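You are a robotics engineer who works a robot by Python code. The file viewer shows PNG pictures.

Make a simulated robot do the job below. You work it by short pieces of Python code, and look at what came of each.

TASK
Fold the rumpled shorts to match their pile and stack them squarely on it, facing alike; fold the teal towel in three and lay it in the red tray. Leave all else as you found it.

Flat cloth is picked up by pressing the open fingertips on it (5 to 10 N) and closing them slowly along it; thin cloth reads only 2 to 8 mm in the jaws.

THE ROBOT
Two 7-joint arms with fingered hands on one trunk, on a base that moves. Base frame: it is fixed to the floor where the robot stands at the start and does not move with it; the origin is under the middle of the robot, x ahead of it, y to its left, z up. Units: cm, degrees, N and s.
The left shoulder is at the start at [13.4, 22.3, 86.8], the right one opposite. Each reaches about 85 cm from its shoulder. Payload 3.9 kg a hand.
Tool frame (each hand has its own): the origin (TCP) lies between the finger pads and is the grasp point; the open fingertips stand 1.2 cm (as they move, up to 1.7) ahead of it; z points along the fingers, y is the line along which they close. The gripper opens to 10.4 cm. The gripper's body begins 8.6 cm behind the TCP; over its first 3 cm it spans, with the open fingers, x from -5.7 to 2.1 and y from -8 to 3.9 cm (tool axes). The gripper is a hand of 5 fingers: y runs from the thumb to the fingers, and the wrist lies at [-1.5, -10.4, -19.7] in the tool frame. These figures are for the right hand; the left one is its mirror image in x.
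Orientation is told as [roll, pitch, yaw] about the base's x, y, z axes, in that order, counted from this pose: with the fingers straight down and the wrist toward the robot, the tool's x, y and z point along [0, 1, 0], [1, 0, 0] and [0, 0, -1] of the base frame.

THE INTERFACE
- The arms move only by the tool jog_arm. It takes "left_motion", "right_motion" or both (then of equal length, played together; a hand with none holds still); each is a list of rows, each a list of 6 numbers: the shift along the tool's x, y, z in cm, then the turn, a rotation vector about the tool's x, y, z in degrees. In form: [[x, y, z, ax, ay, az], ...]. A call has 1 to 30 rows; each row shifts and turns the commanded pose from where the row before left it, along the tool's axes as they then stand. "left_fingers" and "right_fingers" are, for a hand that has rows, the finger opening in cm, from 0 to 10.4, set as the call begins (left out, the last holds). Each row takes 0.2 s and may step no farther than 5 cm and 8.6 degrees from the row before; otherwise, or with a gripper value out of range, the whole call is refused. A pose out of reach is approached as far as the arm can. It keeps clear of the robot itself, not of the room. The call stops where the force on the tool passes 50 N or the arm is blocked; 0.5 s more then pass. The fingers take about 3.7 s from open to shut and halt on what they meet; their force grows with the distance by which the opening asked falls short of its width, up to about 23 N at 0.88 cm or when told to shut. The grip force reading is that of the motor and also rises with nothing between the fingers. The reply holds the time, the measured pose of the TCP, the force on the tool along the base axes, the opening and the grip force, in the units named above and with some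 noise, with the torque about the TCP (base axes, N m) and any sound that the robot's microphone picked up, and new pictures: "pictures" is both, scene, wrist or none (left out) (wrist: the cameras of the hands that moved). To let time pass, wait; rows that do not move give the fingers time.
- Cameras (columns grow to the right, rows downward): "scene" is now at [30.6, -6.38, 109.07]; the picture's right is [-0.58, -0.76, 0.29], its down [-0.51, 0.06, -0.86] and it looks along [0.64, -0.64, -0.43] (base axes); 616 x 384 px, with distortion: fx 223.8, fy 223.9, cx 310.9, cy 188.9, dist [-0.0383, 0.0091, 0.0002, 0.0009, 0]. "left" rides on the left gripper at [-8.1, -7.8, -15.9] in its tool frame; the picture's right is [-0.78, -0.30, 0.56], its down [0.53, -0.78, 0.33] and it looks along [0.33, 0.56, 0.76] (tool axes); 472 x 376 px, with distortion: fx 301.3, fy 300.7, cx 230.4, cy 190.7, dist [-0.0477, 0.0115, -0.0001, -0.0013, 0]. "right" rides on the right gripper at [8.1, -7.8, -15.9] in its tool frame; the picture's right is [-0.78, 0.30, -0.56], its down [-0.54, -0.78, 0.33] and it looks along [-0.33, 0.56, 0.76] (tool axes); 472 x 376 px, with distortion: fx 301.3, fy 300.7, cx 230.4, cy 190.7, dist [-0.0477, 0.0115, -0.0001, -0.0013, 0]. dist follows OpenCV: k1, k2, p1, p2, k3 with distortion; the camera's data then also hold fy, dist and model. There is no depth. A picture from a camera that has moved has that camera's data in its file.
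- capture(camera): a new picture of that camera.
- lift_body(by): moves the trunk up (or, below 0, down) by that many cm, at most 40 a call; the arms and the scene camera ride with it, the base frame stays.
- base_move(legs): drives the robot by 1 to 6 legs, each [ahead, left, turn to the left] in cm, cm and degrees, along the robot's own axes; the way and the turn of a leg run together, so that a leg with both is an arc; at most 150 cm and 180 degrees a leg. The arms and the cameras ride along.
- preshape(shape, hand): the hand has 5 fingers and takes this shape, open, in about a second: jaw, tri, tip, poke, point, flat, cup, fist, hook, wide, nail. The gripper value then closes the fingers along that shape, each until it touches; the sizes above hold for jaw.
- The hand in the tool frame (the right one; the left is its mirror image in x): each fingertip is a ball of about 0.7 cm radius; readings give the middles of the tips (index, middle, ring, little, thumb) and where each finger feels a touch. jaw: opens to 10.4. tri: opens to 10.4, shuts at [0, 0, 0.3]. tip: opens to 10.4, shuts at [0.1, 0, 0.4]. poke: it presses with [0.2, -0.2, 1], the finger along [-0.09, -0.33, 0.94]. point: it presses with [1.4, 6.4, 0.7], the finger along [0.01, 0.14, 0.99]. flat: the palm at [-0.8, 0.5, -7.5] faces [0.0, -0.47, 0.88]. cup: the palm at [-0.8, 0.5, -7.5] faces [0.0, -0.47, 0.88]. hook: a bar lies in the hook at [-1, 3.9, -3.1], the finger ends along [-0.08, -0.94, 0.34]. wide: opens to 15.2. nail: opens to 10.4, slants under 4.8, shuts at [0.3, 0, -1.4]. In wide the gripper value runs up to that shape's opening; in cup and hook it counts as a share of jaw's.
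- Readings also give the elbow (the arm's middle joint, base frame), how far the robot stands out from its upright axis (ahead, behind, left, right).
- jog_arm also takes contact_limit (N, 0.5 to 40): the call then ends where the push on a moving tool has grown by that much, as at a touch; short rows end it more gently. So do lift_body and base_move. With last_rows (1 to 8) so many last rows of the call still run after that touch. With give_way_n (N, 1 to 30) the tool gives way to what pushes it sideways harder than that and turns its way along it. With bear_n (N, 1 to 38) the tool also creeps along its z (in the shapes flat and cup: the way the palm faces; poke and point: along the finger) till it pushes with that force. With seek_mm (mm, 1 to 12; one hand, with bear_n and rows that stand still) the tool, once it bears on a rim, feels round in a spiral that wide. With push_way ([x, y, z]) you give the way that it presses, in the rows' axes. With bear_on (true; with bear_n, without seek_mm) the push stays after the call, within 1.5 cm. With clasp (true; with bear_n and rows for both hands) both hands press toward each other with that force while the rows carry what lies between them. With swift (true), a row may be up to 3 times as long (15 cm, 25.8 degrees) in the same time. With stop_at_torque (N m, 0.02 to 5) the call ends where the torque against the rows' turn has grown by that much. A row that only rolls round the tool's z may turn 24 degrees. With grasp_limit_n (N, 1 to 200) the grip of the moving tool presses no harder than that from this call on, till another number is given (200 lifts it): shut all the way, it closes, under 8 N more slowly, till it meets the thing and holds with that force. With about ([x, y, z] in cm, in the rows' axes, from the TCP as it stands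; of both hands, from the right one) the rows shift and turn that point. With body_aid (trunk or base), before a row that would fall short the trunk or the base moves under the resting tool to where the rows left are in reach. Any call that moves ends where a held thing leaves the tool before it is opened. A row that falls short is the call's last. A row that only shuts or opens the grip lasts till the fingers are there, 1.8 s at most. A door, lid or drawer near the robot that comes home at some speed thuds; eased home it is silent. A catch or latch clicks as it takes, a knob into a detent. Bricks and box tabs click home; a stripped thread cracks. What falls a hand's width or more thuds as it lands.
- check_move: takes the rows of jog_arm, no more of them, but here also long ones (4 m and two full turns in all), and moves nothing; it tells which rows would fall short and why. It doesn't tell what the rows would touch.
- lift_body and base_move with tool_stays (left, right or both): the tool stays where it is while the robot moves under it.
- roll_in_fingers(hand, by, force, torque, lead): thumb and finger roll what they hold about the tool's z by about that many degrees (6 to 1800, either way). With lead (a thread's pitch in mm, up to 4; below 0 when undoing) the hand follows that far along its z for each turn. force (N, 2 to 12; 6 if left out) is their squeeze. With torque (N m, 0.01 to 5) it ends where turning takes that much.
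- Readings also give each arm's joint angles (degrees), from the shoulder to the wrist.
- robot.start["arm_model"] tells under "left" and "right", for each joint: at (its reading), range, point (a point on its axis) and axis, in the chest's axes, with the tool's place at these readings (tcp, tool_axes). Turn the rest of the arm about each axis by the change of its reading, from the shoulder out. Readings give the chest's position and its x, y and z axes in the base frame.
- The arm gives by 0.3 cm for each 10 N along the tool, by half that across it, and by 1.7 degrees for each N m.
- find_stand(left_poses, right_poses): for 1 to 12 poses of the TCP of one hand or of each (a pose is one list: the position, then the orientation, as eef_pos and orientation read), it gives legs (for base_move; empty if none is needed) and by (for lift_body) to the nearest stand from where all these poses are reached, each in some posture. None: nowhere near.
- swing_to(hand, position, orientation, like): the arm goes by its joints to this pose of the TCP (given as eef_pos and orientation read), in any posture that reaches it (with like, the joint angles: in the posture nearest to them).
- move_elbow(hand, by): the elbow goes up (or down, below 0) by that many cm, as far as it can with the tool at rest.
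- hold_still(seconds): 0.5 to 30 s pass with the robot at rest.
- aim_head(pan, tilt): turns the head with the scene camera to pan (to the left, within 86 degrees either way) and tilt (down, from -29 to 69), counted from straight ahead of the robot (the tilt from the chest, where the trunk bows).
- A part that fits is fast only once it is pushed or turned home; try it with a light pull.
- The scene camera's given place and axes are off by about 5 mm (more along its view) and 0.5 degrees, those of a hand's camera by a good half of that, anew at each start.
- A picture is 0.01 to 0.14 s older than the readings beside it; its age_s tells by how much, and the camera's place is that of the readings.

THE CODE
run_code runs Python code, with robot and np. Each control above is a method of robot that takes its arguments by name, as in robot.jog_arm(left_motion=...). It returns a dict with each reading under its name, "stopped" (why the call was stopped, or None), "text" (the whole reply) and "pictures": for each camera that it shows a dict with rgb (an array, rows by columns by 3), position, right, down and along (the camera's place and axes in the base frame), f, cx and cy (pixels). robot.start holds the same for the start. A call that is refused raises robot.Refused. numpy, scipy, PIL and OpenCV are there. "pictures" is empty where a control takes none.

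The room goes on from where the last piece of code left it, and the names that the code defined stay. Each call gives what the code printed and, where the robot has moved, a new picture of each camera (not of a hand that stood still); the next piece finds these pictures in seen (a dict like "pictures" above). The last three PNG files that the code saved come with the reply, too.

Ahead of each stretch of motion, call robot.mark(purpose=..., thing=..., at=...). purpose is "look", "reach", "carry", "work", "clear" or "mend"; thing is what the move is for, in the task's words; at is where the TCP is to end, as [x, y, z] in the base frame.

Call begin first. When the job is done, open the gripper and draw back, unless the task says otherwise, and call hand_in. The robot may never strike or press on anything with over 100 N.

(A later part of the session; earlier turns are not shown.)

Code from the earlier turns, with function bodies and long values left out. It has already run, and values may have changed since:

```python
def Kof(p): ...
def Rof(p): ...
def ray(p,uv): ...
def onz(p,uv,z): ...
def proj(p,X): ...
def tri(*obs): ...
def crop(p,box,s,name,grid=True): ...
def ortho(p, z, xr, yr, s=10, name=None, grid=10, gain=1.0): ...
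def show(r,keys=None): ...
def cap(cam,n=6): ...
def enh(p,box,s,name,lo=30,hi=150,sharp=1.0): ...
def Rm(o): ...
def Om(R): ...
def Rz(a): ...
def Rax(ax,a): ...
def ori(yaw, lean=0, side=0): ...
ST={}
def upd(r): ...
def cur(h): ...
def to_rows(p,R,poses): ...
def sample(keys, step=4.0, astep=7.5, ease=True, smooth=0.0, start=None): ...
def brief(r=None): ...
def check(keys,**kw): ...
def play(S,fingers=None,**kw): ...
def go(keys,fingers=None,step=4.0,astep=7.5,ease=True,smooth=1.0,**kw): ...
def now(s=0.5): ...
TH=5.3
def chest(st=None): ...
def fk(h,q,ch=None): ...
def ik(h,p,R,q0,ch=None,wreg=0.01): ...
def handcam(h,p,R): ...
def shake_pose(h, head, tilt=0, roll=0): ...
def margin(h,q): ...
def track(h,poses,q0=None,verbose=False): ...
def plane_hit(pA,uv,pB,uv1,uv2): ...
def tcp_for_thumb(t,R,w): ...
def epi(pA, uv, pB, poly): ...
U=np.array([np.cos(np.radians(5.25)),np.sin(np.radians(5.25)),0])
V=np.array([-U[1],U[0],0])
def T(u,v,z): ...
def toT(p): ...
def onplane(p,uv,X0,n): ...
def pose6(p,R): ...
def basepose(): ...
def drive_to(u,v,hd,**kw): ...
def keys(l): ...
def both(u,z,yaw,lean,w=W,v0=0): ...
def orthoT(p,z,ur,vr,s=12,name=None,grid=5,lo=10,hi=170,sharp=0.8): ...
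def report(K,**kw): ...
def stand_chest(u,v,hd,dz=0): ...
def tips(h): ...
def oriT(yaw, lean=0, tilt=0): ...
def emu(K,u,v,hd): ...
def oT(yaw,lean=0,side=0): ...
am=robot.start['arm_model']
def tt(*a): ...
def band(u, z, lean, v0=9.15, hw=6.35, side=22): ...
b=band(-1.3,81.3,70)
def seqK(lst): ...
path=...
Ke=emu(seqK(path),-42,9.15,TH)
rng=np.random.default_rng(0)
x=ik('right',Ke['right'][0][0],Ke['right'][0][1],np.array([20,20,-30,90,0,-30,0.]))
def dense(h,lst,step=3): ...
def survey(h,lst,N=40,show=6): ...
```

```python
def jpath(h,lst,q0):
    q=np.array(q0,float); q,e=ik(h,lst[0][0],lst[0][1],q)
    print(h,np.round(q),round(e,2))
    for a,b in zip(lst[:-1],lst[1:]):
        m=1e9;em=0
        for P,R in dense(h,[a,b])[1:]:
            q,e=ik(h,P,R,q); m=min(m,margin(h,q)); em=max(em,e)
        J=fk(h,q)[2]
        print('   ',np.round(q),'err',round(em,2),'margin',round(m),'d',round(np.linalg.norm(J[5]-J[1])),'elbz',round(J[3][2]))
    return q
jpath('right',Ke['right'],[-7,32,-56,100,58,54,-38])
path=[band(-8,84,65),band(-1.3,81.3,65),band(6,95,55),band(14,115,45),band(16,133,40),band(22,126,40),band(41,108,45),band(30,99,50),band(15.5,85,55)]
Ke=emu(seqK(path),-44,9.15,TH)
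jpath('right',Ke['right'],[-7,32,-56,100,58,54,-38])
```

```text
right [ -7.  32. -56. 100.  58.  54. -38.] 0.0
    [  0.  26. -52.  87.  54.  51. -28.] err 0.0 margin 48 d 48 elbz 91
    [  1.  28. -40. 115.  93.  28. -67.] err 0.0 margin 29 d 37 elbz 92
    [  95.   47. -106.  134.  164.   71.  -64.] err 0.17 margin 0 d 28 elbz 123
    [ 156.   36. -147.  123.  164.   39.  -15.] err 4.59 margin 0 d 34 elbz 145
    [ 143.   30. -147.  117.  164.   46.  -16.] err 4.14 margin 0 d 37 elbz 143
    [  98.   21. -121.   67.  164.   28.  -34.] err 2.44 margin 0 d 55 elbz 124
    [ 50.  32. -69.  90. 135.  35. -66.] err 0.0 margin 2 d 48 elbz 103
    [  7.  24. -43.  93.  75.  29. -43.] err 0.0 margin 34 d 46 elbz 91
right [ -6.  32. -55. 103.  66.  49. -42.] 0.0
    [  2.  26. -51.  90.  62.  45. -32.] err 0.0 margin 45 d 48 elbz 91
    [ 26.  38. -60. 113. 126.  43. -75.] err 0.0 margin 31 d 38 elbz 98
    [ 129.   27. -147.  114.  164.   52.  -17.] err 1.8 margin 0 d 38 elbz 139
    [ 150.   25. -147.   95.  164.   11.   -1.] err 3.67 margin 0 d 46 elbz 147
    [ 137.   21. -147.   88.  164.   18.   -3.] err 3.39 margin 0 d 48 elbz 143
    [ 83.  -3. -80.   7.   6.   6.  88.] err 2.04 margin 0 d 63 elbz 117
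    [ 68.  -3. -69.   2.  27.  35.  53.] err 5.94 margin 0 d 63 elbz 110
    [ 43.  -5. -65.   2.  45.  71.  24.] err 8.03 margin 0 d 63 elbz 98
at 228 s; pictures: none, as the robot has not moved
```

```python
from scipy.optimize import least_squares
from scipy.spatial.transform import Rotation as Ro
def ik2(h,P,R,q0,j3=None):
    # IK with the arm's swivel set through joint 3
    def f(q):
        p,Rr,_=fk(h,q)
        e=list(p-P)+list(np.degrees(Ro.from_matrix(R.T@Rr).as_rotvec())*0.3)
        if j3 is not None: e.append((q[2]-j3)*0.05)
        return np.array(e)
    s=least_squares(f,np.array(q0,float))
    return s.x,np.linalg.norm(s.fun[:6])
def jp2(h,lst,q0,j3):
    q=np.array(q0,float); q,e=ik2(h,lst[0][0],lst[0][1],q,j3); print(h,np.round(q),round(e,2))
    for a,b in zip(lst[:-1],lst[1:]):
        for P,R in dense(h,[a,b],4)[1:]:
            q,e=ik2(h,P,R,q,j3)
        J=fk(h,q)[2]; b0,hd=basepose()
        print('   ',np.round(q),'err',round(e,2),'d',round(np.linalg.norm(J[5]-J[1])),'elb',np.round(Rz(-hd)@(J[3]-b0)))
for side in [22,35]:
  for j3 in [-35,-55]:
    print('side',side,'j3',j3)
    path=[band(u,z,l,side=side) for u,z,l in [(-7,83,58),(-1.3,81.3,58),(6,95,50),(14,115,42),(10,131,38),(14,126,38),(33,108,45),(22,99,50),(7.5,85,52)]]
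    Ke=emu(seqK(path),-42,9.15,TH)
    jp2('right',Ke['right'],[-7,32,-56,100,58,54,-38],j3)
```

```text
side 22 j3 -35
right [-20.  22. -35. 107.  54.  29. -36.] 0.0
    [-11.  20. -35.  98.  54.  27. -32.] err 0.0 d 44 elb [ -3. -32.  91.]
    [   6.   25.  -35.  119.  146.   31. -111.] err 0.0 d 36 elb [  6. -35.  92.]
    [  47.   25.  -35.  118.  191.   65. -128.] err 0.0 d 36 elb [ 24. -35. 102.]
    [  76.   25.  -35.  117.  212.   88. -124.] err 0.0 d 37 elb [ 31. -35. 115.]
    [  68.   24.  -35.  113.  207.   79. -128.] err 0.0 d 38 elb [ 30. -34. 111.]
    [  56.   12.  -35.   67.  195.   27. -144.] err 0.0 d 55 elb [ 29. -28. 104.]
    [  32.   18.  -35.   91.  166.   25. -122.] err 0.0 d 47 elb [ 19. -31.  95.]
    [  3.  20. -35.  98. 100.  18. -69.] err 0.0 d 44 elb [  4. -32.  90.]
side 22 j3 -55
right [ -7.  34. -55. 107.  76.  45. -49.] 0.0
    [  1.  31. -55.  98.  77.  43. -44.] err 0.0 d 44 elb [  3. -37.  93.]
    [ 21.  38. -55. 119. 136.  43. -86.] err 0.0 d 36 elb [ 12. -41.  97.]
    [  61.   38.  -55.  118.  192.   61. -107.] err 0.0 d 36 elb [ 25. -41. 109.]
    [  91.   37.  -55.  117.  221.   77. -108.] err 0.0 d 37 elb [ 28. -41. 123.]
    [  82.   36.  -55.  113.  213.   70. -111.] err 0.0 d 38 elb [ 28. -40. 118.]
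    [  64.   19.  -55.   67.  188.   25. -117.] err 0.0 d 55 elb [ 30. -31. 108.]
    [ 43.  28. -55.  91. 152.  30. -90.] err 0.0 d 47 elb [ 22. -36. 100.]
    [ 15.  31. -55.  98. 106.  35. -60.] err 0.0 d 44 elb [ 10. -38.  94.]
side 35 j3 -35
right [-16.  28. -35. 104.  36.  28.  -5.] 0.0
    [ -7.  25. -35.  94.  31.  27.   3.] err 0.0 d 46 elb [ -1. -35.  91.]
    [  8.  32. -35. 114. 146.  16. -96.] err 0.0 d 38 elb [  6. -38.  93.]
    [  45.   32.  -35.  116.  203.   48. -124.] err 0.0 d 37 elb [ 22. -39. 103.]
    [  73.   33.  -35.  117.  222.   71. -118.] err 0.0 d 37 elb [ 29. -39. 115.]
    [  65.   31.  -35.  112.  217.   63. -123.] err 0.0 d 39 elb [ 28. -38. 111.]
    [  57.   14.  -35.   60.  235.   18. -173.] err 0.0 d 57 elb [ 29. -29. 105.]
    [  33.   22.  -35.   86.  195.   10. -138.] err 0.0 d 49 elb [ 19. -33.  96.]
    [  6.  24. -35.  93.  52.  12.  -8.] err 0.0 d 46 elb [  6. -35.  91.]
side 35 j3 -55
right [ -4.  39. -55. 104.  63.  41. -23.] 0.0
    [  4.  35. -55.  94.  61.  38. -16.] err 0.0 d 46 elb [  4. -39.  94.]
    [ 22.  43. -55. 114. 126.  28. -63.] err 0.0 d 38 elb [ 11. -43.  99.]
    [  60.   44.  -55.  116.  196.   42. -101.] err 0.0 d 37 elb [ 23. -43. 110.]
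    [  87.   44.  -55.  117.  226.   60. -105.] err 0.0 d 37 elb [ 26. -44. 121.]
    [  79.   42.  -55.  112.  219.   53. -108.] err 0.0 d 39 elb [ 26. -43. 117.]
    [  64.   21.  -55.   60.  224.   10. -144.] err 0.0 d 57 elb [ 30. -32. 109.]
    [ 44.  31. -55.  86. 138.  14. -66.] err 0.0 d 49 elb [ 22. -38. 101.]
    [ 17.  34. -55.  93.  82.  26. -26.] err 0.0 d 46 elb [ 10. -39.  95.]
at 228 s; pictures: none, as the robot has not moved
```

```python
b0,hd=basepose()
for h in ['left','right']:
    P,R=cur(h); rel=Rz(-hd)@(P-b0); print(h,np.round(rel,1),np.round(toT(T(-50,9.15,0)+Rz(TH)@rel),1))
print(ST['stands out'])
```

```text
left [32.5 46.8 93.1] [-17.6  56.   93.1]
right [23.2 16.2 93. ] [-26.8  25.4  93. ]
[37.0, 35.0, 64.0, 32.0]
at 228 s; pictures: none, as the robot has not moved
```

```python
robot.mark(purpose='reach',thing='shorts',at=list(T(-1.3,2.8,81.3)))
r=drive_to(-50,9.15,TH)
r=upd(robot.aim_head(pan=0,tilt=48)); brief()
p=cap('scene',8)
enh(p,(200,90,420,260),5,'a.png')
```

```text
base [-49.56   8.28] 5.4 None
t 232.3 stopped None
  left [32.25, -37.87, 93.04] [5.1, -35.0, -28.0] F [-0.1, -0.2, 0.2] w 2.84 g 0.0 J [-48.6, 49.1, 44.3, 104.4, 131.8, -44.6, -83.2] elb [-12.9, -41.0, 107.1]
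  right [25.93, -69.22, 92.96] [-9.9, -14.9, 107.0] F [-0.2, -0.1, 0.1] w 3.09 g 0.1 J [33.6, 8.1, -64.1, 120.9, -133.0, 70.2, 160.3] elb [26.7, -110.8, 94.4]
at 232 s; pictures: scene, right, left, a.png
```

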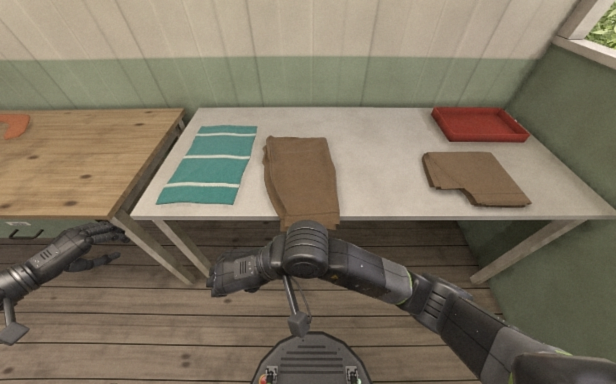

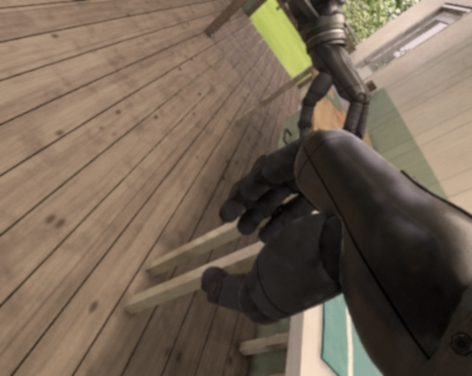

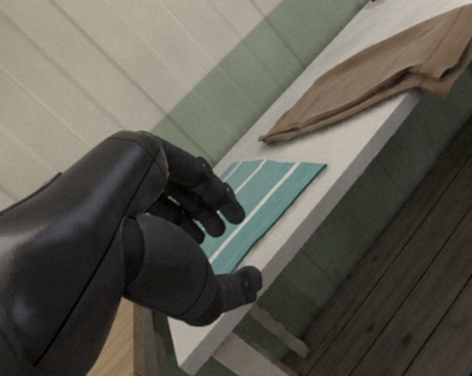

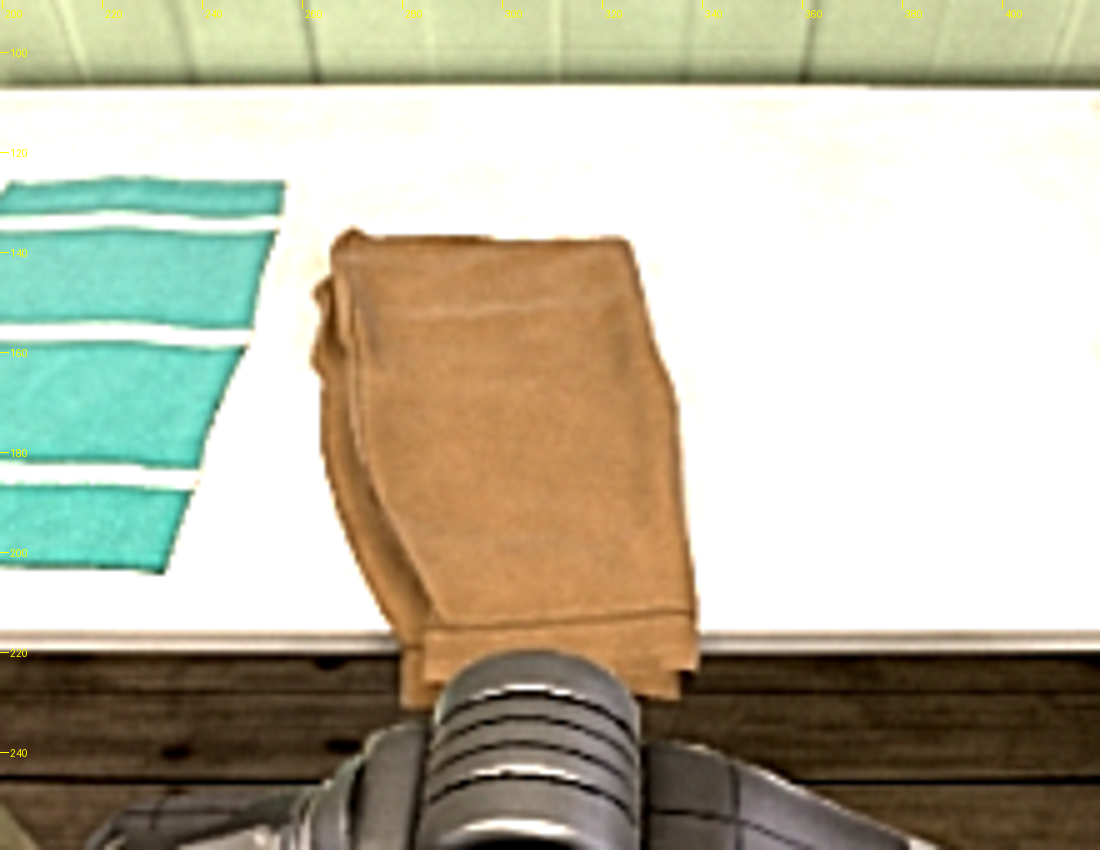

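```python
pl=cap('left',10)
enh(pl,(370,20,472,120),9,'a.png',lo=20,hi=130)
enh(p,(270,200,350,240),12,'b.png',lo=20,hi=150)
```

```text
at 232 s; pictures: a.png, b.png
```

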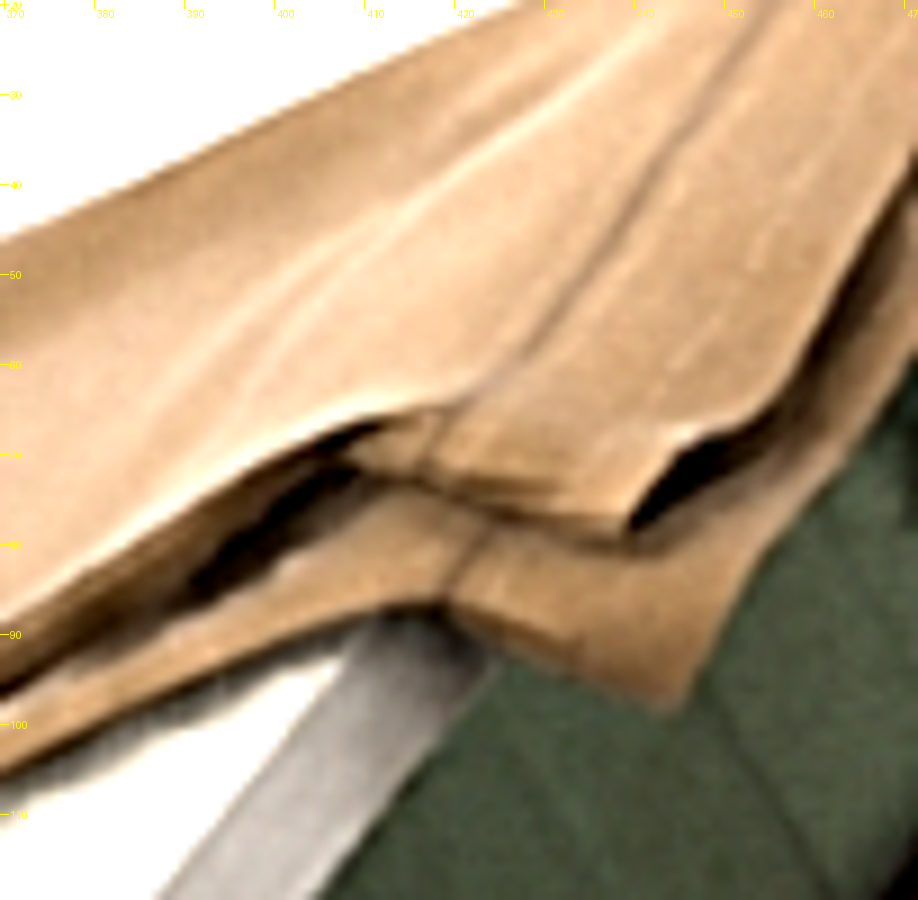

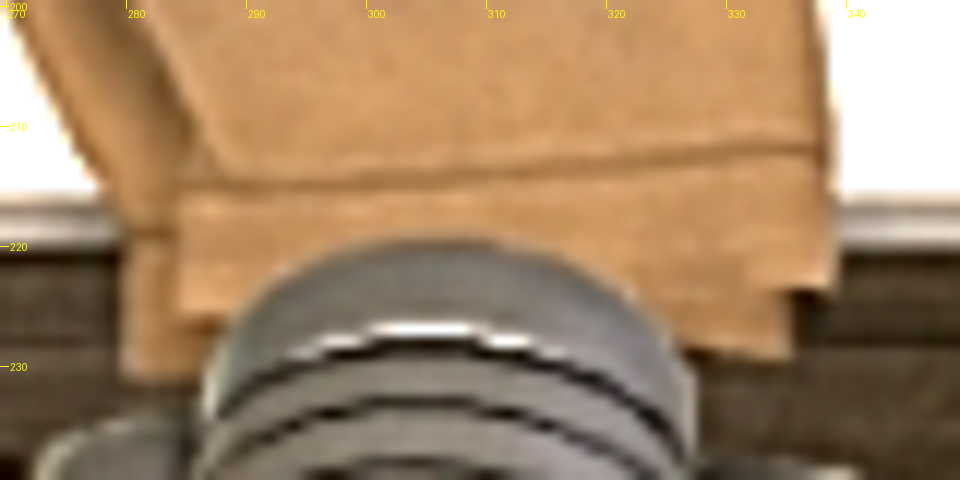

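```python
print('low corner',tt((pl,(444,99)),(p,(280,231))))
print('low seam',tt((pl,(418.5,86.5)),(p,(279.5,219))))
print('up corner',tt((pl,(439.3,78)),(p,(284.3,225.5))))
print('up seam',tt((pl,(416.5,72)),(p,(284.3,215))))
print('table edge',np.round(toT(onz(p,(345,216),80)),1),np.round(toT(onz(pl,(399,102),80)),1),np.round(toT(onz(pl,(407,92.5),80)),1))
for z in (79,80,81,82):
    print(z,[np.round(toT(onz(p,uv,z)),1) for uv in [(338.5,223.5),(335.5,229),(338.5,212)]])
```

```text
low corner (array([-3.3, 19.6, 76.7]), ([2.4, 0.9],))
low seam (array([-0.7, 19.7, 79.9]), ([1.4, 0.6],))
up corner (array([-2.8, 17.9, 79.4]), ([1.7, 0.7],))
up seam (array([-0.2, 18. , 81.4]), ([1.3, 0.5],))
table edge [[ 0.3 -2.1 80. ]] [[ 0.9 22.8 80. ]] [[ 0.9 20.7 80. ]]
79 [array([[-2. ,  0.1, 79. ]]), array([[-4.1,  1.2, 79. ]]), array([[ 2.6, -0.3, 79. ]])]
80 [array([[-2.7,  0.3, 80. ]]), array([[-4.7,  1.4, 80. ]]), array([[ 1.9, -0.1, 80. ]])]
81 [array([[-3.3,  0.4, 81. ]]), array([[-5.3,  1.5, 81. ]]), array([[ 1.2,  0. , 81. ]])]
82 [array([[-3.9,  0.5, 82. ]]), array([[-5.9,  1.6, 82. ]]), array([[ 0.5,  0.2, 82. ]])]
at 232 s; pictures: none, as the robot has not moved
```

```python
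def band(u,z,lean,v0=9.6,hw=6.4,side=22):
    return {'left':(T(u,v0+hw,z),oT(0,lean,-side)),'right':(T(u,v0-hw,z),oT(0,lean,side))}
pre=band(-13,80,70,hw=9)
Q={}
for h in ['right','left']:
    q,e=ik2(h,*pre[h],[-7,34,-55,107,-104,-45,131],-50); Q[h]=q
    qn=np.array(ST[h+'_joint angles']); print(h,np.round(q),e)
    for s in np.linspace(0,1,9):
        P,R,J=fk(h,qn+(q-qn)*s); print('   ',np.round(toT(P),0),np.round(toT(J[5]),0))
path=[band(-13,80,70,hw=9),band(0.5,79.3,75),band(-1.2,81.6,75),band(6,95,55),band(8,115,42),band(2,131,38)]
jp2('right',seqK(path)['right'],Q['right'],-50)
```

```text
right [  -6.   28.  -50.   89. -131.  -54.  155.] 6.83728577179276e-09
    [-27.  25.  93.] [-26.  10. 109.]
    [-25.  27.  92.] [-24.   9. 105.]
    [-22.  28.  91.] [-24.   8. 101.]
    [-19.  27.  90.] [-23.   6.  97.]
    [-15.  24.  88.] [-24.   4.  92.]
    [-13.  20.  86.] [-25.   1.  88.]
    [-12.  14.  84.] [-27.  -2.  83.]
    [-12.   8.  82.] [-30.  -5.  80.]
    [-13.   1.  80.] [-33.  -8.  76.]
left [  -6.   29.  -50.   89. -130.  -54.  155.] 6.298280393458982e-09
    [-18.  56.  93.] [-34.  67. 103.]
    [-22.  55.  81.] [-34.  64.  97.]
    [-26.  56.  72.] [-33.  60.  92.]
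    [-28.  57.  66.] [-33.  55.  88.]
    [-26.  57.  63.] [-32.  50.  84.]
    [-21.  55.  64.] [-32.  44.  81.]
    [-14.  48.  68.] [-32.  38.  79.]
    [-10.  35.  74.] [-32.  33.  77.]
    [-13.  19.  80.] [-33.  27.  76.]
right [  -6.   28.  -50.   89. -131.  -54.  155.] 0.0
    [  14.   15.  -50.   61. -137.  -56.  167.] err 0.0 d 56 elb [ 10. -28.  91.]
    [  11.   19.  -50.   72. -133.  -52.  162.] err 0.0 d 53 elb [  8. -30.  91.]
    [ 25.  30. -50. 102. -51. -32.  99.] err 0.0 d 43 elb [ 14. -36.  95.]
    [ 58.  33. -50. 114.  12. -60.  67.] err 0.0 d 38 elb [ 26. -38. 108.]
    [ 87.  34. -50. 117.  39. -80.  69.] err 0.0 d 36 elb [ 29. -38. 121.]
at 232 s; pictures: none, as the robot has not moved
```

```python
pre=band(-12,80,66,hw=8.5)
for h in ['right','left']:
    q,e=ik2(h,*pre[h],Q[h],-55); Q[h]=q; print(np.round(q),e)
print(Om(pre['right'][1]))
robot.mark(purpose='reach',thing='shorts',at=list(pre['right'][0]))
try:
    r=upd(robot.swing_to(hand='right',position=[float(x) for x in pre['right'][0]],orientation=[float(x) for x in Om(pre['right'][1])],like=[float(x) for x in Q['right']]))
except robot.Refused as e: print('refused',e)
brief()
```

```text
[  -3.   31.  -55.   91. -120.  -52.  149.] 3.513006016963214e-14
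[  -3.   32.  -55.   92. -120.  -52.  149.] 4.6197275154367937e-14
[ 22.  -66.    5.3]
t 236.3 stopped None
  left [32.25, -37.88, 93.04] [5.1, -34.9, -28.0] F [0.1, 0.1, 0.1] w 2.84 g 0.1 J [-48.4, 49.2, 44.2, 104.1, 131.9, -44.7, -83.3] elb [-12.8, -41.0, 107.0]
  right [42.83, -91.99, 80.04] [22.0, -66.2, 5.2] F [0.0, 0.0, 0.4] w 3.09 g 0.1 J [-1.5, 31.2, -56.7, 91.6, -118.7, -53.3, 147.7] elb [9.5, -125.1, 92.5]
at 236 s; pictures: scene, right
```

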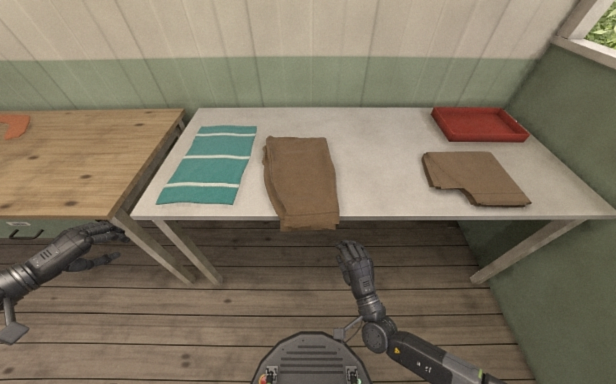

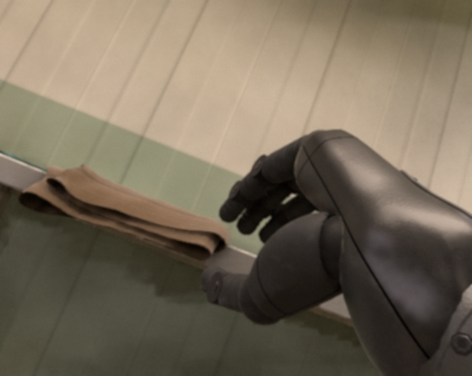

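```python
robot.mark(purpose='reach',thing='shorts',at=list(pre['left'][0]))
try:
    r=upd(robot.swing_to(hand='left',position=[float(x) for x in pre['left'][0]],orientation=[float(x) for x in Om(pre['left'][1])],like=[float(x) for x in Q['left']]))
except robot.Refused as e: print('refused',e)
brief()
pl=cap('left',8); pr=cap('right',8); p=cap('scene',8)
enh(pr,(0,140,260,300),4,'a.png',lo=15,hi=130); enh(pl,(212,140,472,300),4,'b.png',lo=15,hi=130); enh(p,(270,200,350,240),12,'c.png',lo=20,hi=150)
```

```text
t 243.6 stopped None
  left [41.28, -75.1, 80.04] [-22.2, -65.9, 5.6] F [0.2, 0.1, 0.0] w 2.88 g 0.0 J [-1.1, 33.0, -57.5, 92.1, -117.5, -54.0, 148.1] elb [2.6, -48.9, 93.0]
  right [42.81, -92.03, 80.01] [22.2, -66.2, 5.1] F [0.2, 0.1, 0.4] w 3.09 g 0.1 J [-1.6, 31.1, -56.8, 91.5, -118.8, -53.4, 147.6] elb [9.4, -125.1, 92.5]
at 244 s; pictures: scene, left, a.png, b.png, c.png
```

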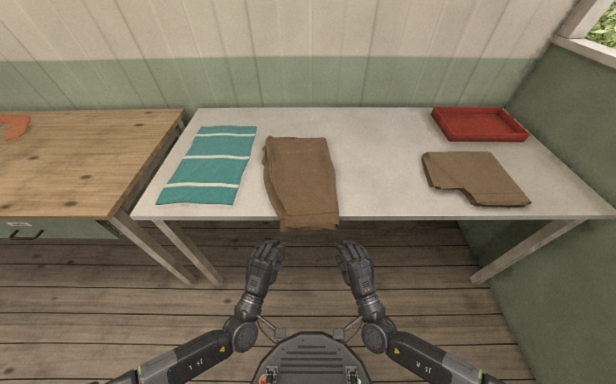

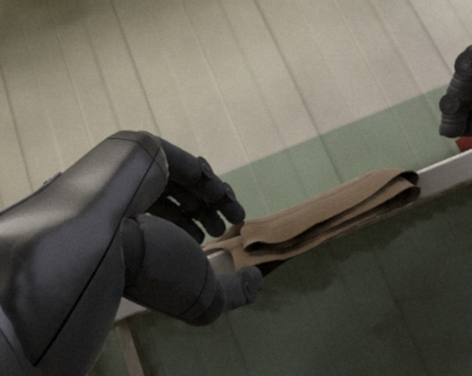

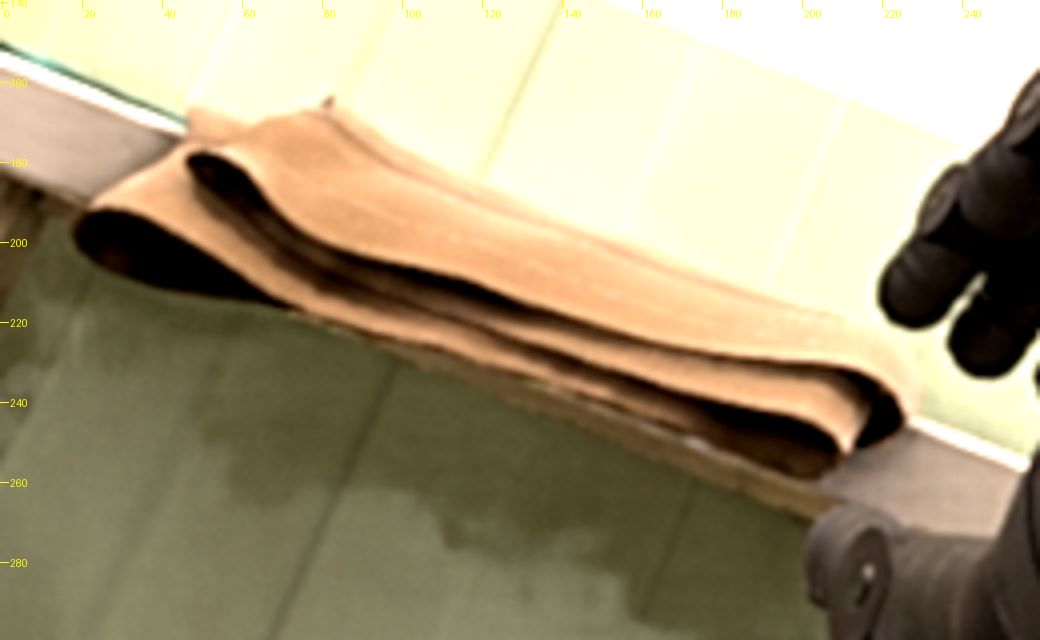

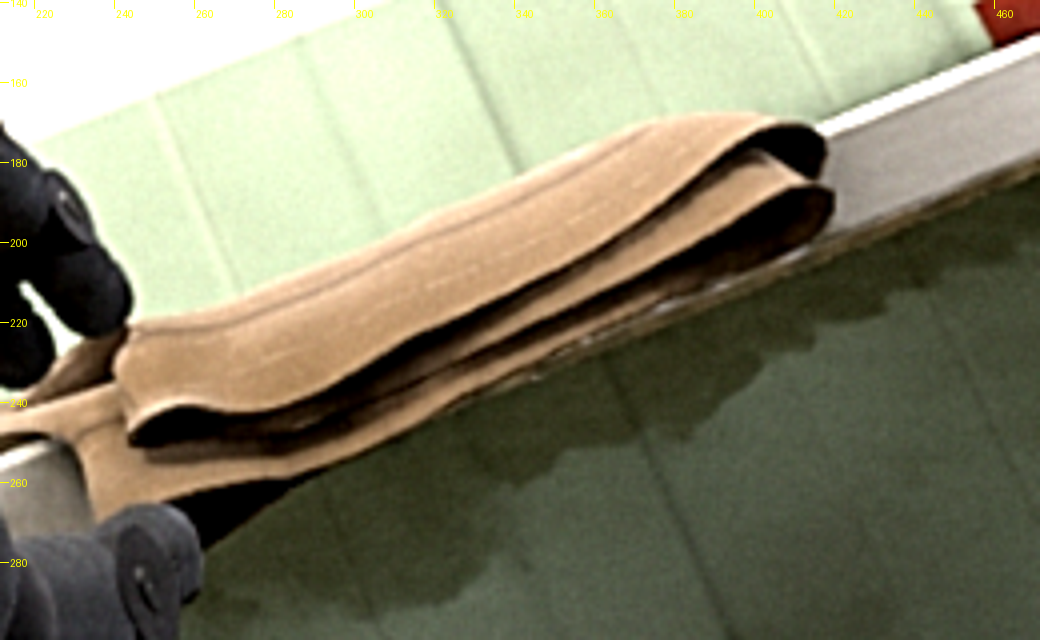

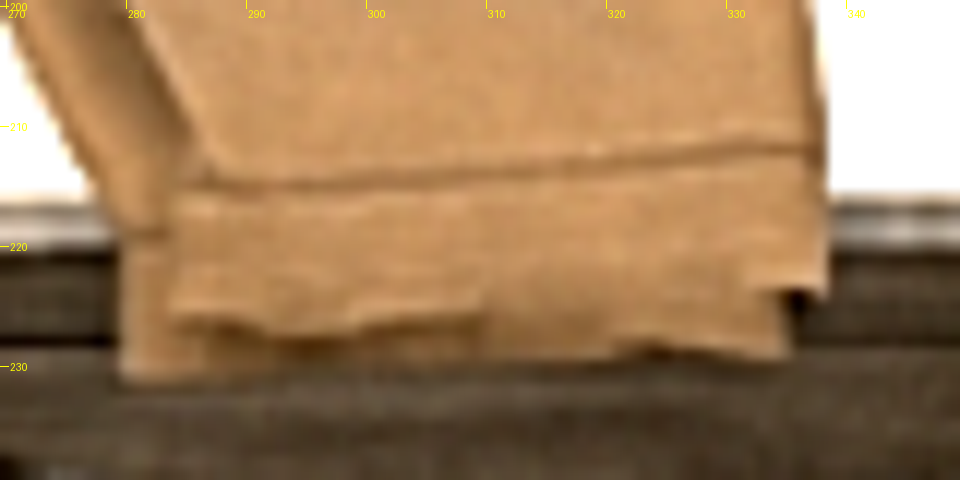

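```python
print('inner fold',tt((pr,(211,251)),(pl,(420,190))))
print('outer fold',tt((pr,(225,242)),(pl,(418,178))))
print('upper left',tt((pr,(46,180)),(pl,(243,250))))
# lowest edge: intersect rays with planes u=const
def onu(pp,uv,u):
    d=ray(pp,uv); d=np.ravel(d); c=np.array(pp['position'])
    t=(u-toT(c)[0])/(d@U); return np.round(toT(c+t*d),1)
for u in (-1,-2,-3):
    print(u,'R',[list(onu(pr,uv,u)) for uv in [(18,198),(28,207),(45,213),(70,217),(175,252),(200,259)]])
    print(u,'L',[list(onu(pl,uv,u)) for uv in [(263,276),(280,264),(300,254),(400,205),(415,199)]])
print('slab',onu(pr,(20,189),0.4),onu(pr,(20,163),0.4),onu(pl,(440,188),0.4),onu(pl,(440,166),0.4))
print('slab tri', tt((pr,(226,246)),(pl,(418,174))))
```

```text
inner fold (array([-4.4,  1.7, 78.8]), ([4.2, 4.2],))
outer fold (array([-3.3,  0.7, 79.9]), ([4.9, 5.0],))
upper left (array([-3.1, 18.1, 79.4]), ([1.8, 1.8],))
-1 R [[np.float64(-1.0), np.float64(21.0), np.float64(76.9)], [np.float64(-1.0), np.float64(19.7), np.float64(76.5)], [np.float64(-1.0), np.float64(17.9), np.float64(76.6)], [np.float64(-1.0), np.float64(15.5), np.float64(77.1)], [np.float64(-1.0), np.float64(4.8), np.float64(77.7)], [np.float64(-1.0), np.float64(2.2), np.float64(78.0)]]
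-1 L [[np.float64(-1.0), np.float64(17.4), np.float64(76.2)], [np.float64(-1.0), np.float64(15.4), np.float64(76.6)], [np.float64(-1.0), np.float64(13.2), np.float64(76.8)], [np.float64(-1.0), np.float64(2.3), np.float64(77.6)], [np.float64(-1.0), np.float64(0.7), np.float64(77.6)]]
-2 R [[np.float64(-2.0), np.float64(20.4), np.float64(77.0)], [np.float64(-2.0), np.float64(19.1), np.float64(76.6)], [np.float64(-2.0), np.float64(17.4), np.float64(76.7)], [np.float64(-2.0), np.float64(15.1), np.float64(77.2)], [np.float64(-2.0), np.float64(4.7), np.float64(77.8)], [np.float64(-2.0), np.float64(2.3), np.float64(78.0)]]
-2 L [[np.float64(-2.0), np.float64(17.3), np.float64(76.3)], [np.float64(-2.0), np.float64(15.4), np.float64(76.8)], [np.float64(-2.0), np.float64(13.3), np.float64(76.9)], [np.float64(-2.0), np.float64(2.8), np.float64(77.7)], [np.float64(-2.0), np.float64(1.2), np.float64(77.7)]]
-3 R [[np.float64(-3.0), np.float64(19.8), np.float64(77.1)], [np.float64(-3.0), np.float64(18.6), np.float64(76.7)], [np.float64(-3.0), np.float64(16.9), np.float64(76.8)], [np.float64(-3.0), np.float64(14.7), np.float64(77.3)], [np.float64(-3.0), np.float64(4.6), np.float64(77.9)], [np.float64(-3.0), np.float64(2.3), np.float64(78.1)]]
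-3 L [[np.float64(-3.0), np.float64(17.3), np.float64(76.4)], [np.float64(-3.0), np.float64(15.5), np.float64(76.9)], [np.float64(-3.0), np.float64(13.4), np.float64(77.1)], [np.float64(-3.0), np.float64(3.2), np.float64(77.8)], [np.float64(-3.0), np.float64(1.7), np.float64(77.8)]]
slab [ 0.4 22.1 77.7] [ 0.4 23.3 80.2] [ 0.4 -2.9 77.6] [ 0.4 -4.  79.7]
slab tri (array([-3.1,  0.5, 79.9]), ([1.4, 1.4],))
at 244 s; pictures: none, as the robot has not moved
```

```python
K=seqK([band(1.0,79.6,68)])
S=report(K,step=1.05)
print([round(float(toT(s[0])[0]),1) for s in S['right']])
```

```text
left [  27.   26.  -77.   70. -102.  -60.  154.] err 0.0 margin 18 elb [-35.  44.  94.] wr [-19.  25.  77.]
right [  27.   25.  -77.   70. -102.  -60.  153.] err 0.0 margin 19 elb [-35. -25.  94.] wr [-19.  -6.  77.]
14 rows: every row is in reach
[-11.5, -10.6, -9.6, -8.5, -7.5, -6.4, -5.4, -4.3, -3.3, -2.2, -1.2, -0.2, 0.6, 1.0]
at 244 s; pictures: scene
```

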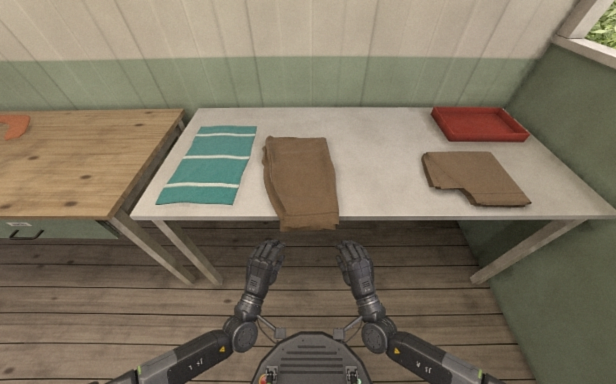

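```python
S=sample(K,step=0.8)
robot.mark(purpose='reach',thing='shorts',at=list(K['right'][0][0]))
r=play(S,fingers={'left':9.0,'right':9.0},contact_limit=6); brief()
for h in ['left','right']: print([list(np.round(toT(t),1)) for t in tips(h)])
pl=cap('left',6); pr=cap('right',6)
enh(pr,(0,100,330,376),3,'a.png',lo=15,hi=130); enh(pl,(142,100,472,376),3,'b.png',lo=15,hi=130)
```

```text
t 250.2 stopped None
  left [54.36, -75.96, 79.59] [-22.2, -68.0, 5.5] F [0.0, 0.3, 0.1] w 9.03 g 0.1 J [16.4, 22.3, -58.2, 70.9, -118.9, -50.0, 158.1] elb [12.2, -53.5, 91.8]
  right [55.54, -88.72, 79.55] [22.1, -67.7, 5.2] F [-0.2, 0.0, 0.6] w 9.04 g 0.1 J [16.5, 21.1, -58.4, 70.6, -118.3, -49.6, 156.8] elb [18.5, -118.9, 91.6]
[[np.float64(3.0), np.float64(15.3), np.float64(84.4)], [np.float64(3.7), np.float64(16.9), np.float64(84.1)], [np.float64(4.1), np.float64(18.5), np.float64(84.1)], [np.float64(2.9), np.float64(20.6), np.float64(84.2)], [np.float64(-0.8), np.float64(15.8), np.float64(74.5)]]
[[np.float64(3.1), np.float64(3.9), np.float64(84.3)], [np.float64(3.7), np.float64(2.3), np.float64(84.1)], [np.float64(3.9), np.float64(0.7), np.float64(84.1)], [np.float64(3.1), np.float64(-1.4), np.float64(84.2)], [np.float64(-0.7), np.float64(3.3), np.float64(74.5)]]
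at 250 s; pictures: scene, right, left, a.png, b.png
```

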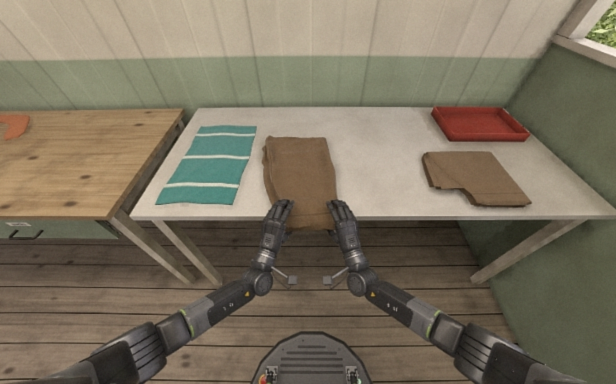

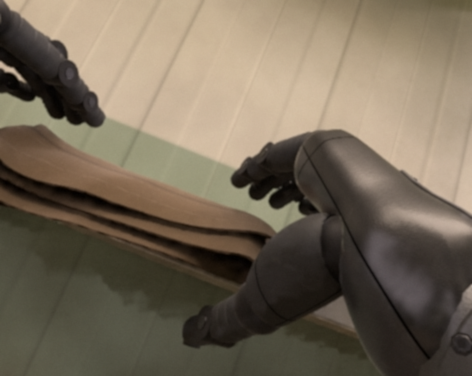

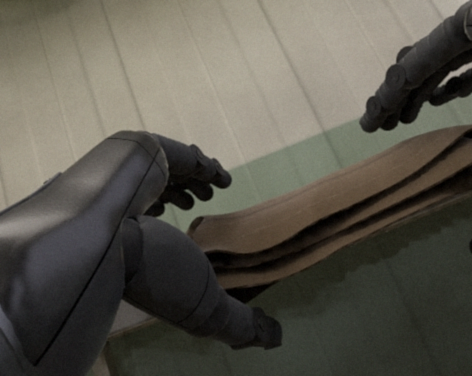

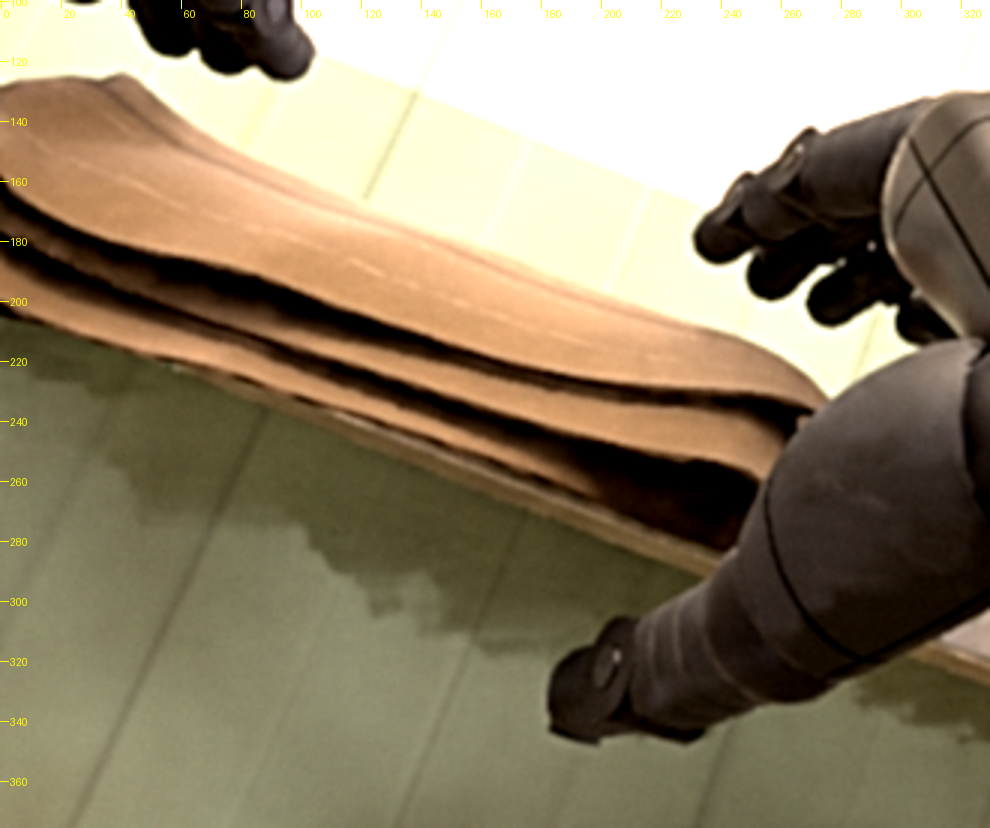

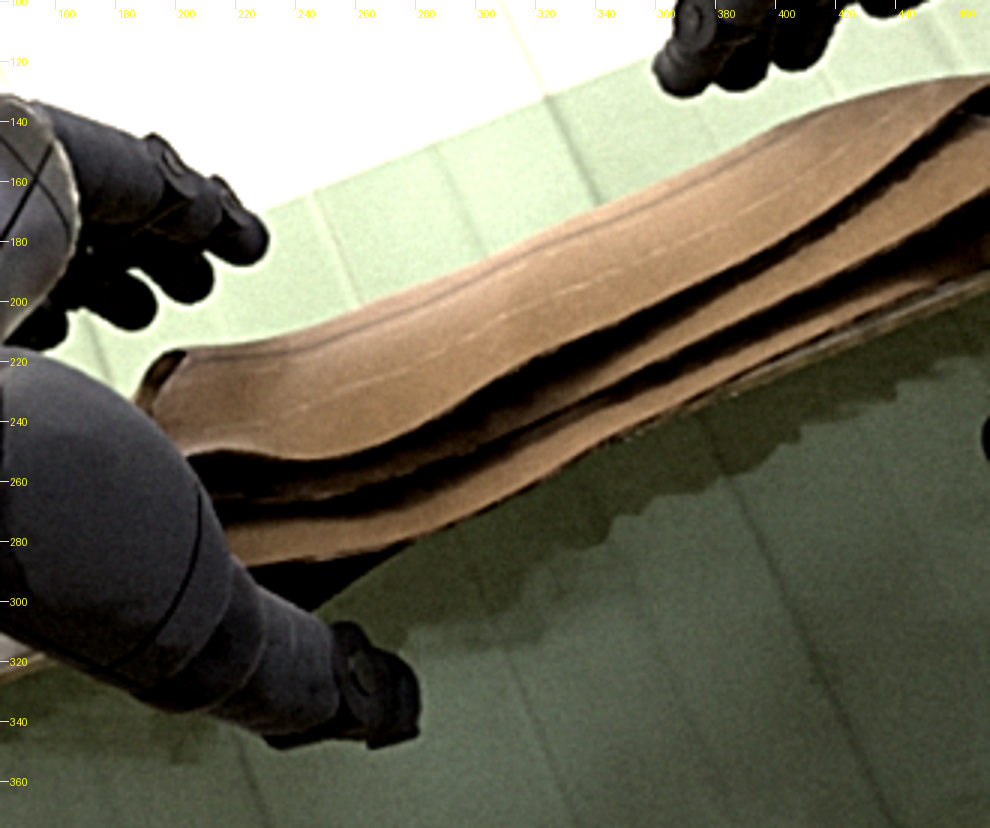

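```python
K=seqK([band(-1.1,81.6,68)])
S=sample(K,step=0.19,ease=False)
for h in S: S[h]=S[h]+[S[h][-1]]*3
print(len(S['left']))
robot.mark(purpose='reach',thing='shorts',at=list(K['right'][0][0]))
r=play(S,fingers={'left':0,'right':0}); brief()
for h in ['left','right']: print([[float(x) for x in np.round(toT(t),1)] for t in tips(h)])
pl=cap('left',6); pr=cap('right',6)
enh(pr,(0,100,330,376),3,'a.png',lo=15,hi=130); enh(pl,(142,100,472,376),3,'b.png',lo=15,hi=130)
```

```text
19
t 254.5 stopped None
  left [52.36, -76.11, 81.62] [-22.1, -68.1, 5.4] F [0.6, 0.5, 0.3] w 0.0 g 23.1 J [12.9, 25.3, -56.4, 79.8, -116.5, -47.8, 152.5] elb [10.2, -52.11, 91.9]
  right [53.43, -88.99, 81.62] [22.0, -68.2, 5.3] F [0.1, -0.1, 0.7] w 0.0 g 22.8 J [12.3, 23.6, -55.7, 79.4, -117.6, -47.3, 151.9] elb [16.4, -120.6, 91.5]
[[-0.8, 15.3, 81.7], [-0.3, 16.5, 81.5], [-0.1, 18.6, 81.2], [1.0, 20.5, 85.0], [-1.2, 16.0, 80.4]]
[[-0.8, 3.9, 82.0], [-0.1, 2.2, 81.7], [-0.2, 0.6, 81.2], [-0.6, -1.2, 81.5], [-1.3, 3.3, 80.5]]
at 255 s; pictures: scene, right, left, a.png, b.png
```

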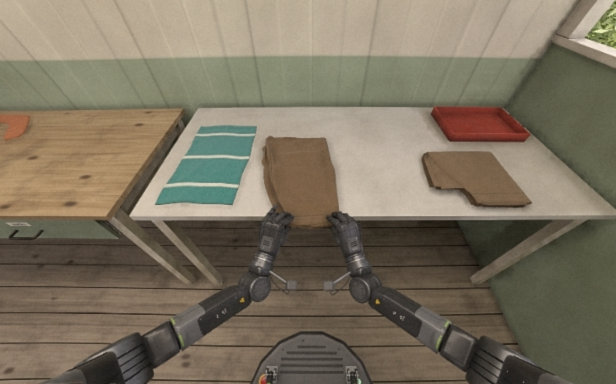

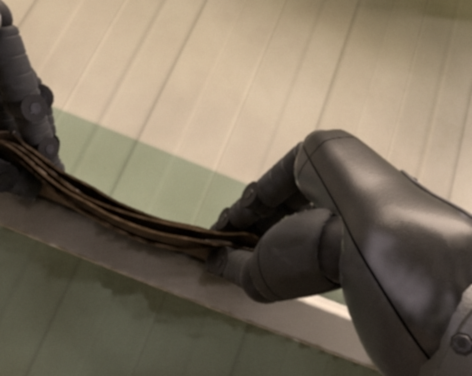

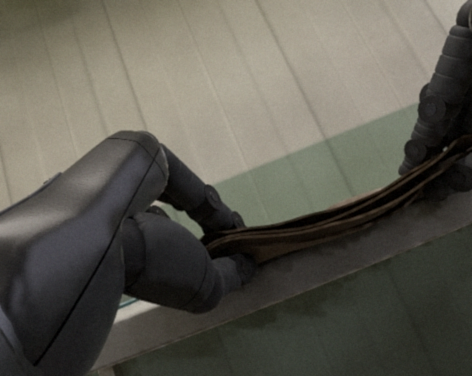

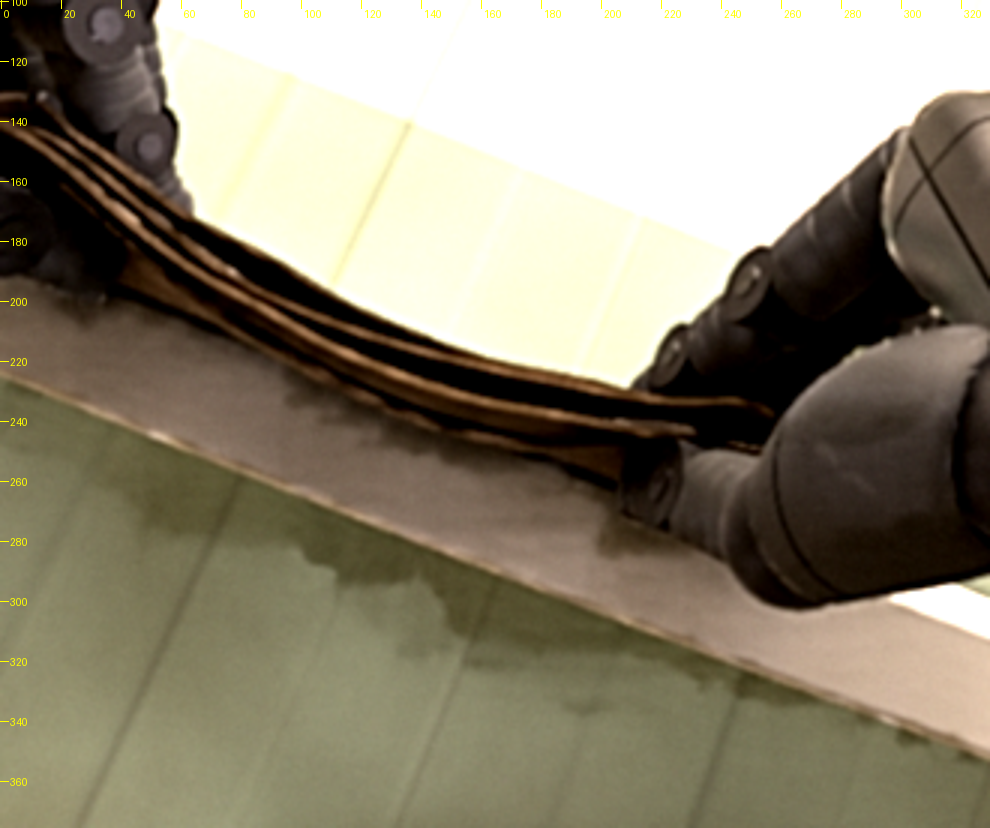

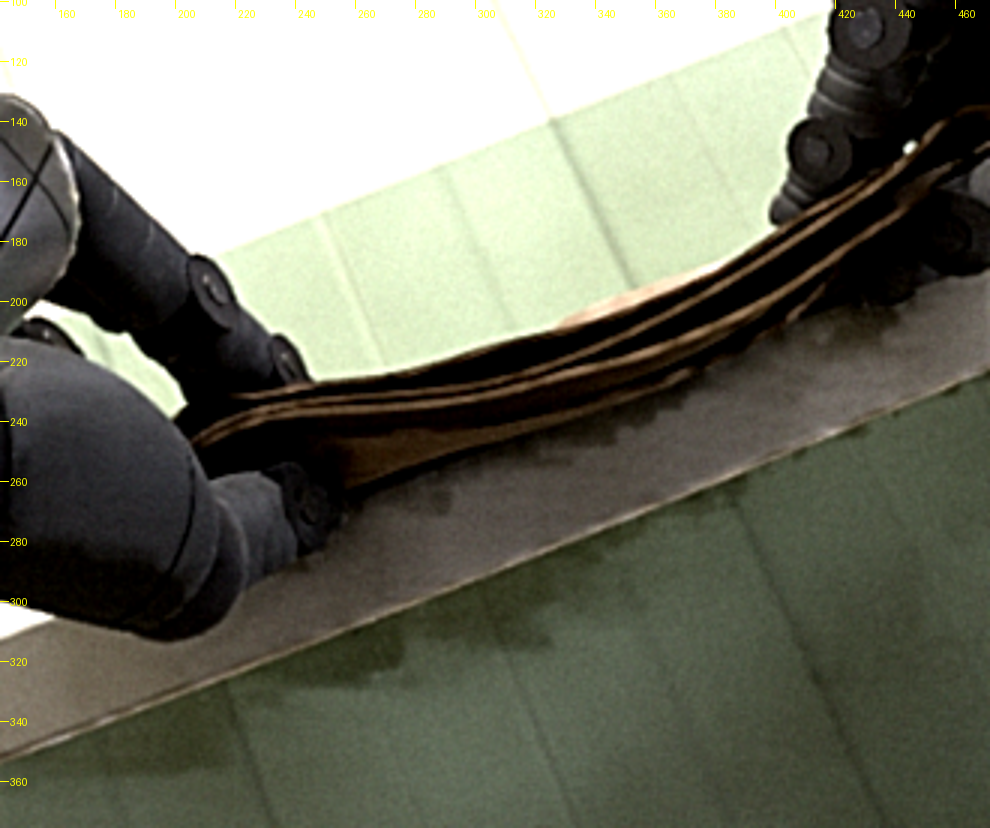

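```python
K=seqK([band(-0.8,84.5,66),band(4,94,55)])
S=report(K,step=2.5)
robot.mark(purpose='carry',thing='shorts',at=list(T(2,3.2,131)))
r=play(S); brief()
pl=cap('left',6); pr=cap('right',6)
enh(pr,(0,100,330,376),3,'a.png',lo=10,hi=110); enh(pl,(142,100,472,376),3,'b.png',lo=10,hi=110)
```

```text
left [ 24.  33. -52. 105. -55. -34. 103.] err 0.0 margin 23 elb [-36.  48.  96.] wr [-17.  25.  96.]
right [ 23.  31. -52. 105. -55. -34. 101.] err 0.0 margin 24 elb [-36. -29.  95.] wr [-17.  -6.  96.]
7 rows: every row is in reach
t 256.8 stopped None
  left [57.43, -75.68, 93.97] [-22.2, -54.9, 5.6] F [0.4, -0.1, -0.8] w 0.0 g 23.3 J [16.2, 26.9, -41.3, 105.5, -52.0, -26.9, 92.1] elb [12.0, -50.8, 93.1]
  right [58.58, -88.46, 93.99] [22.0, -55.1, 5.4] F [-0.2, 0.1, -0.1] w 0.0 g 22.9 J [16.1, 25.1, -41.4, 105.1, -52.1, -26.9, 90.6] elb [18.7, -121.4, 92.7]
at 257 s; pictures: scene, right, left, a.png, b.png
```

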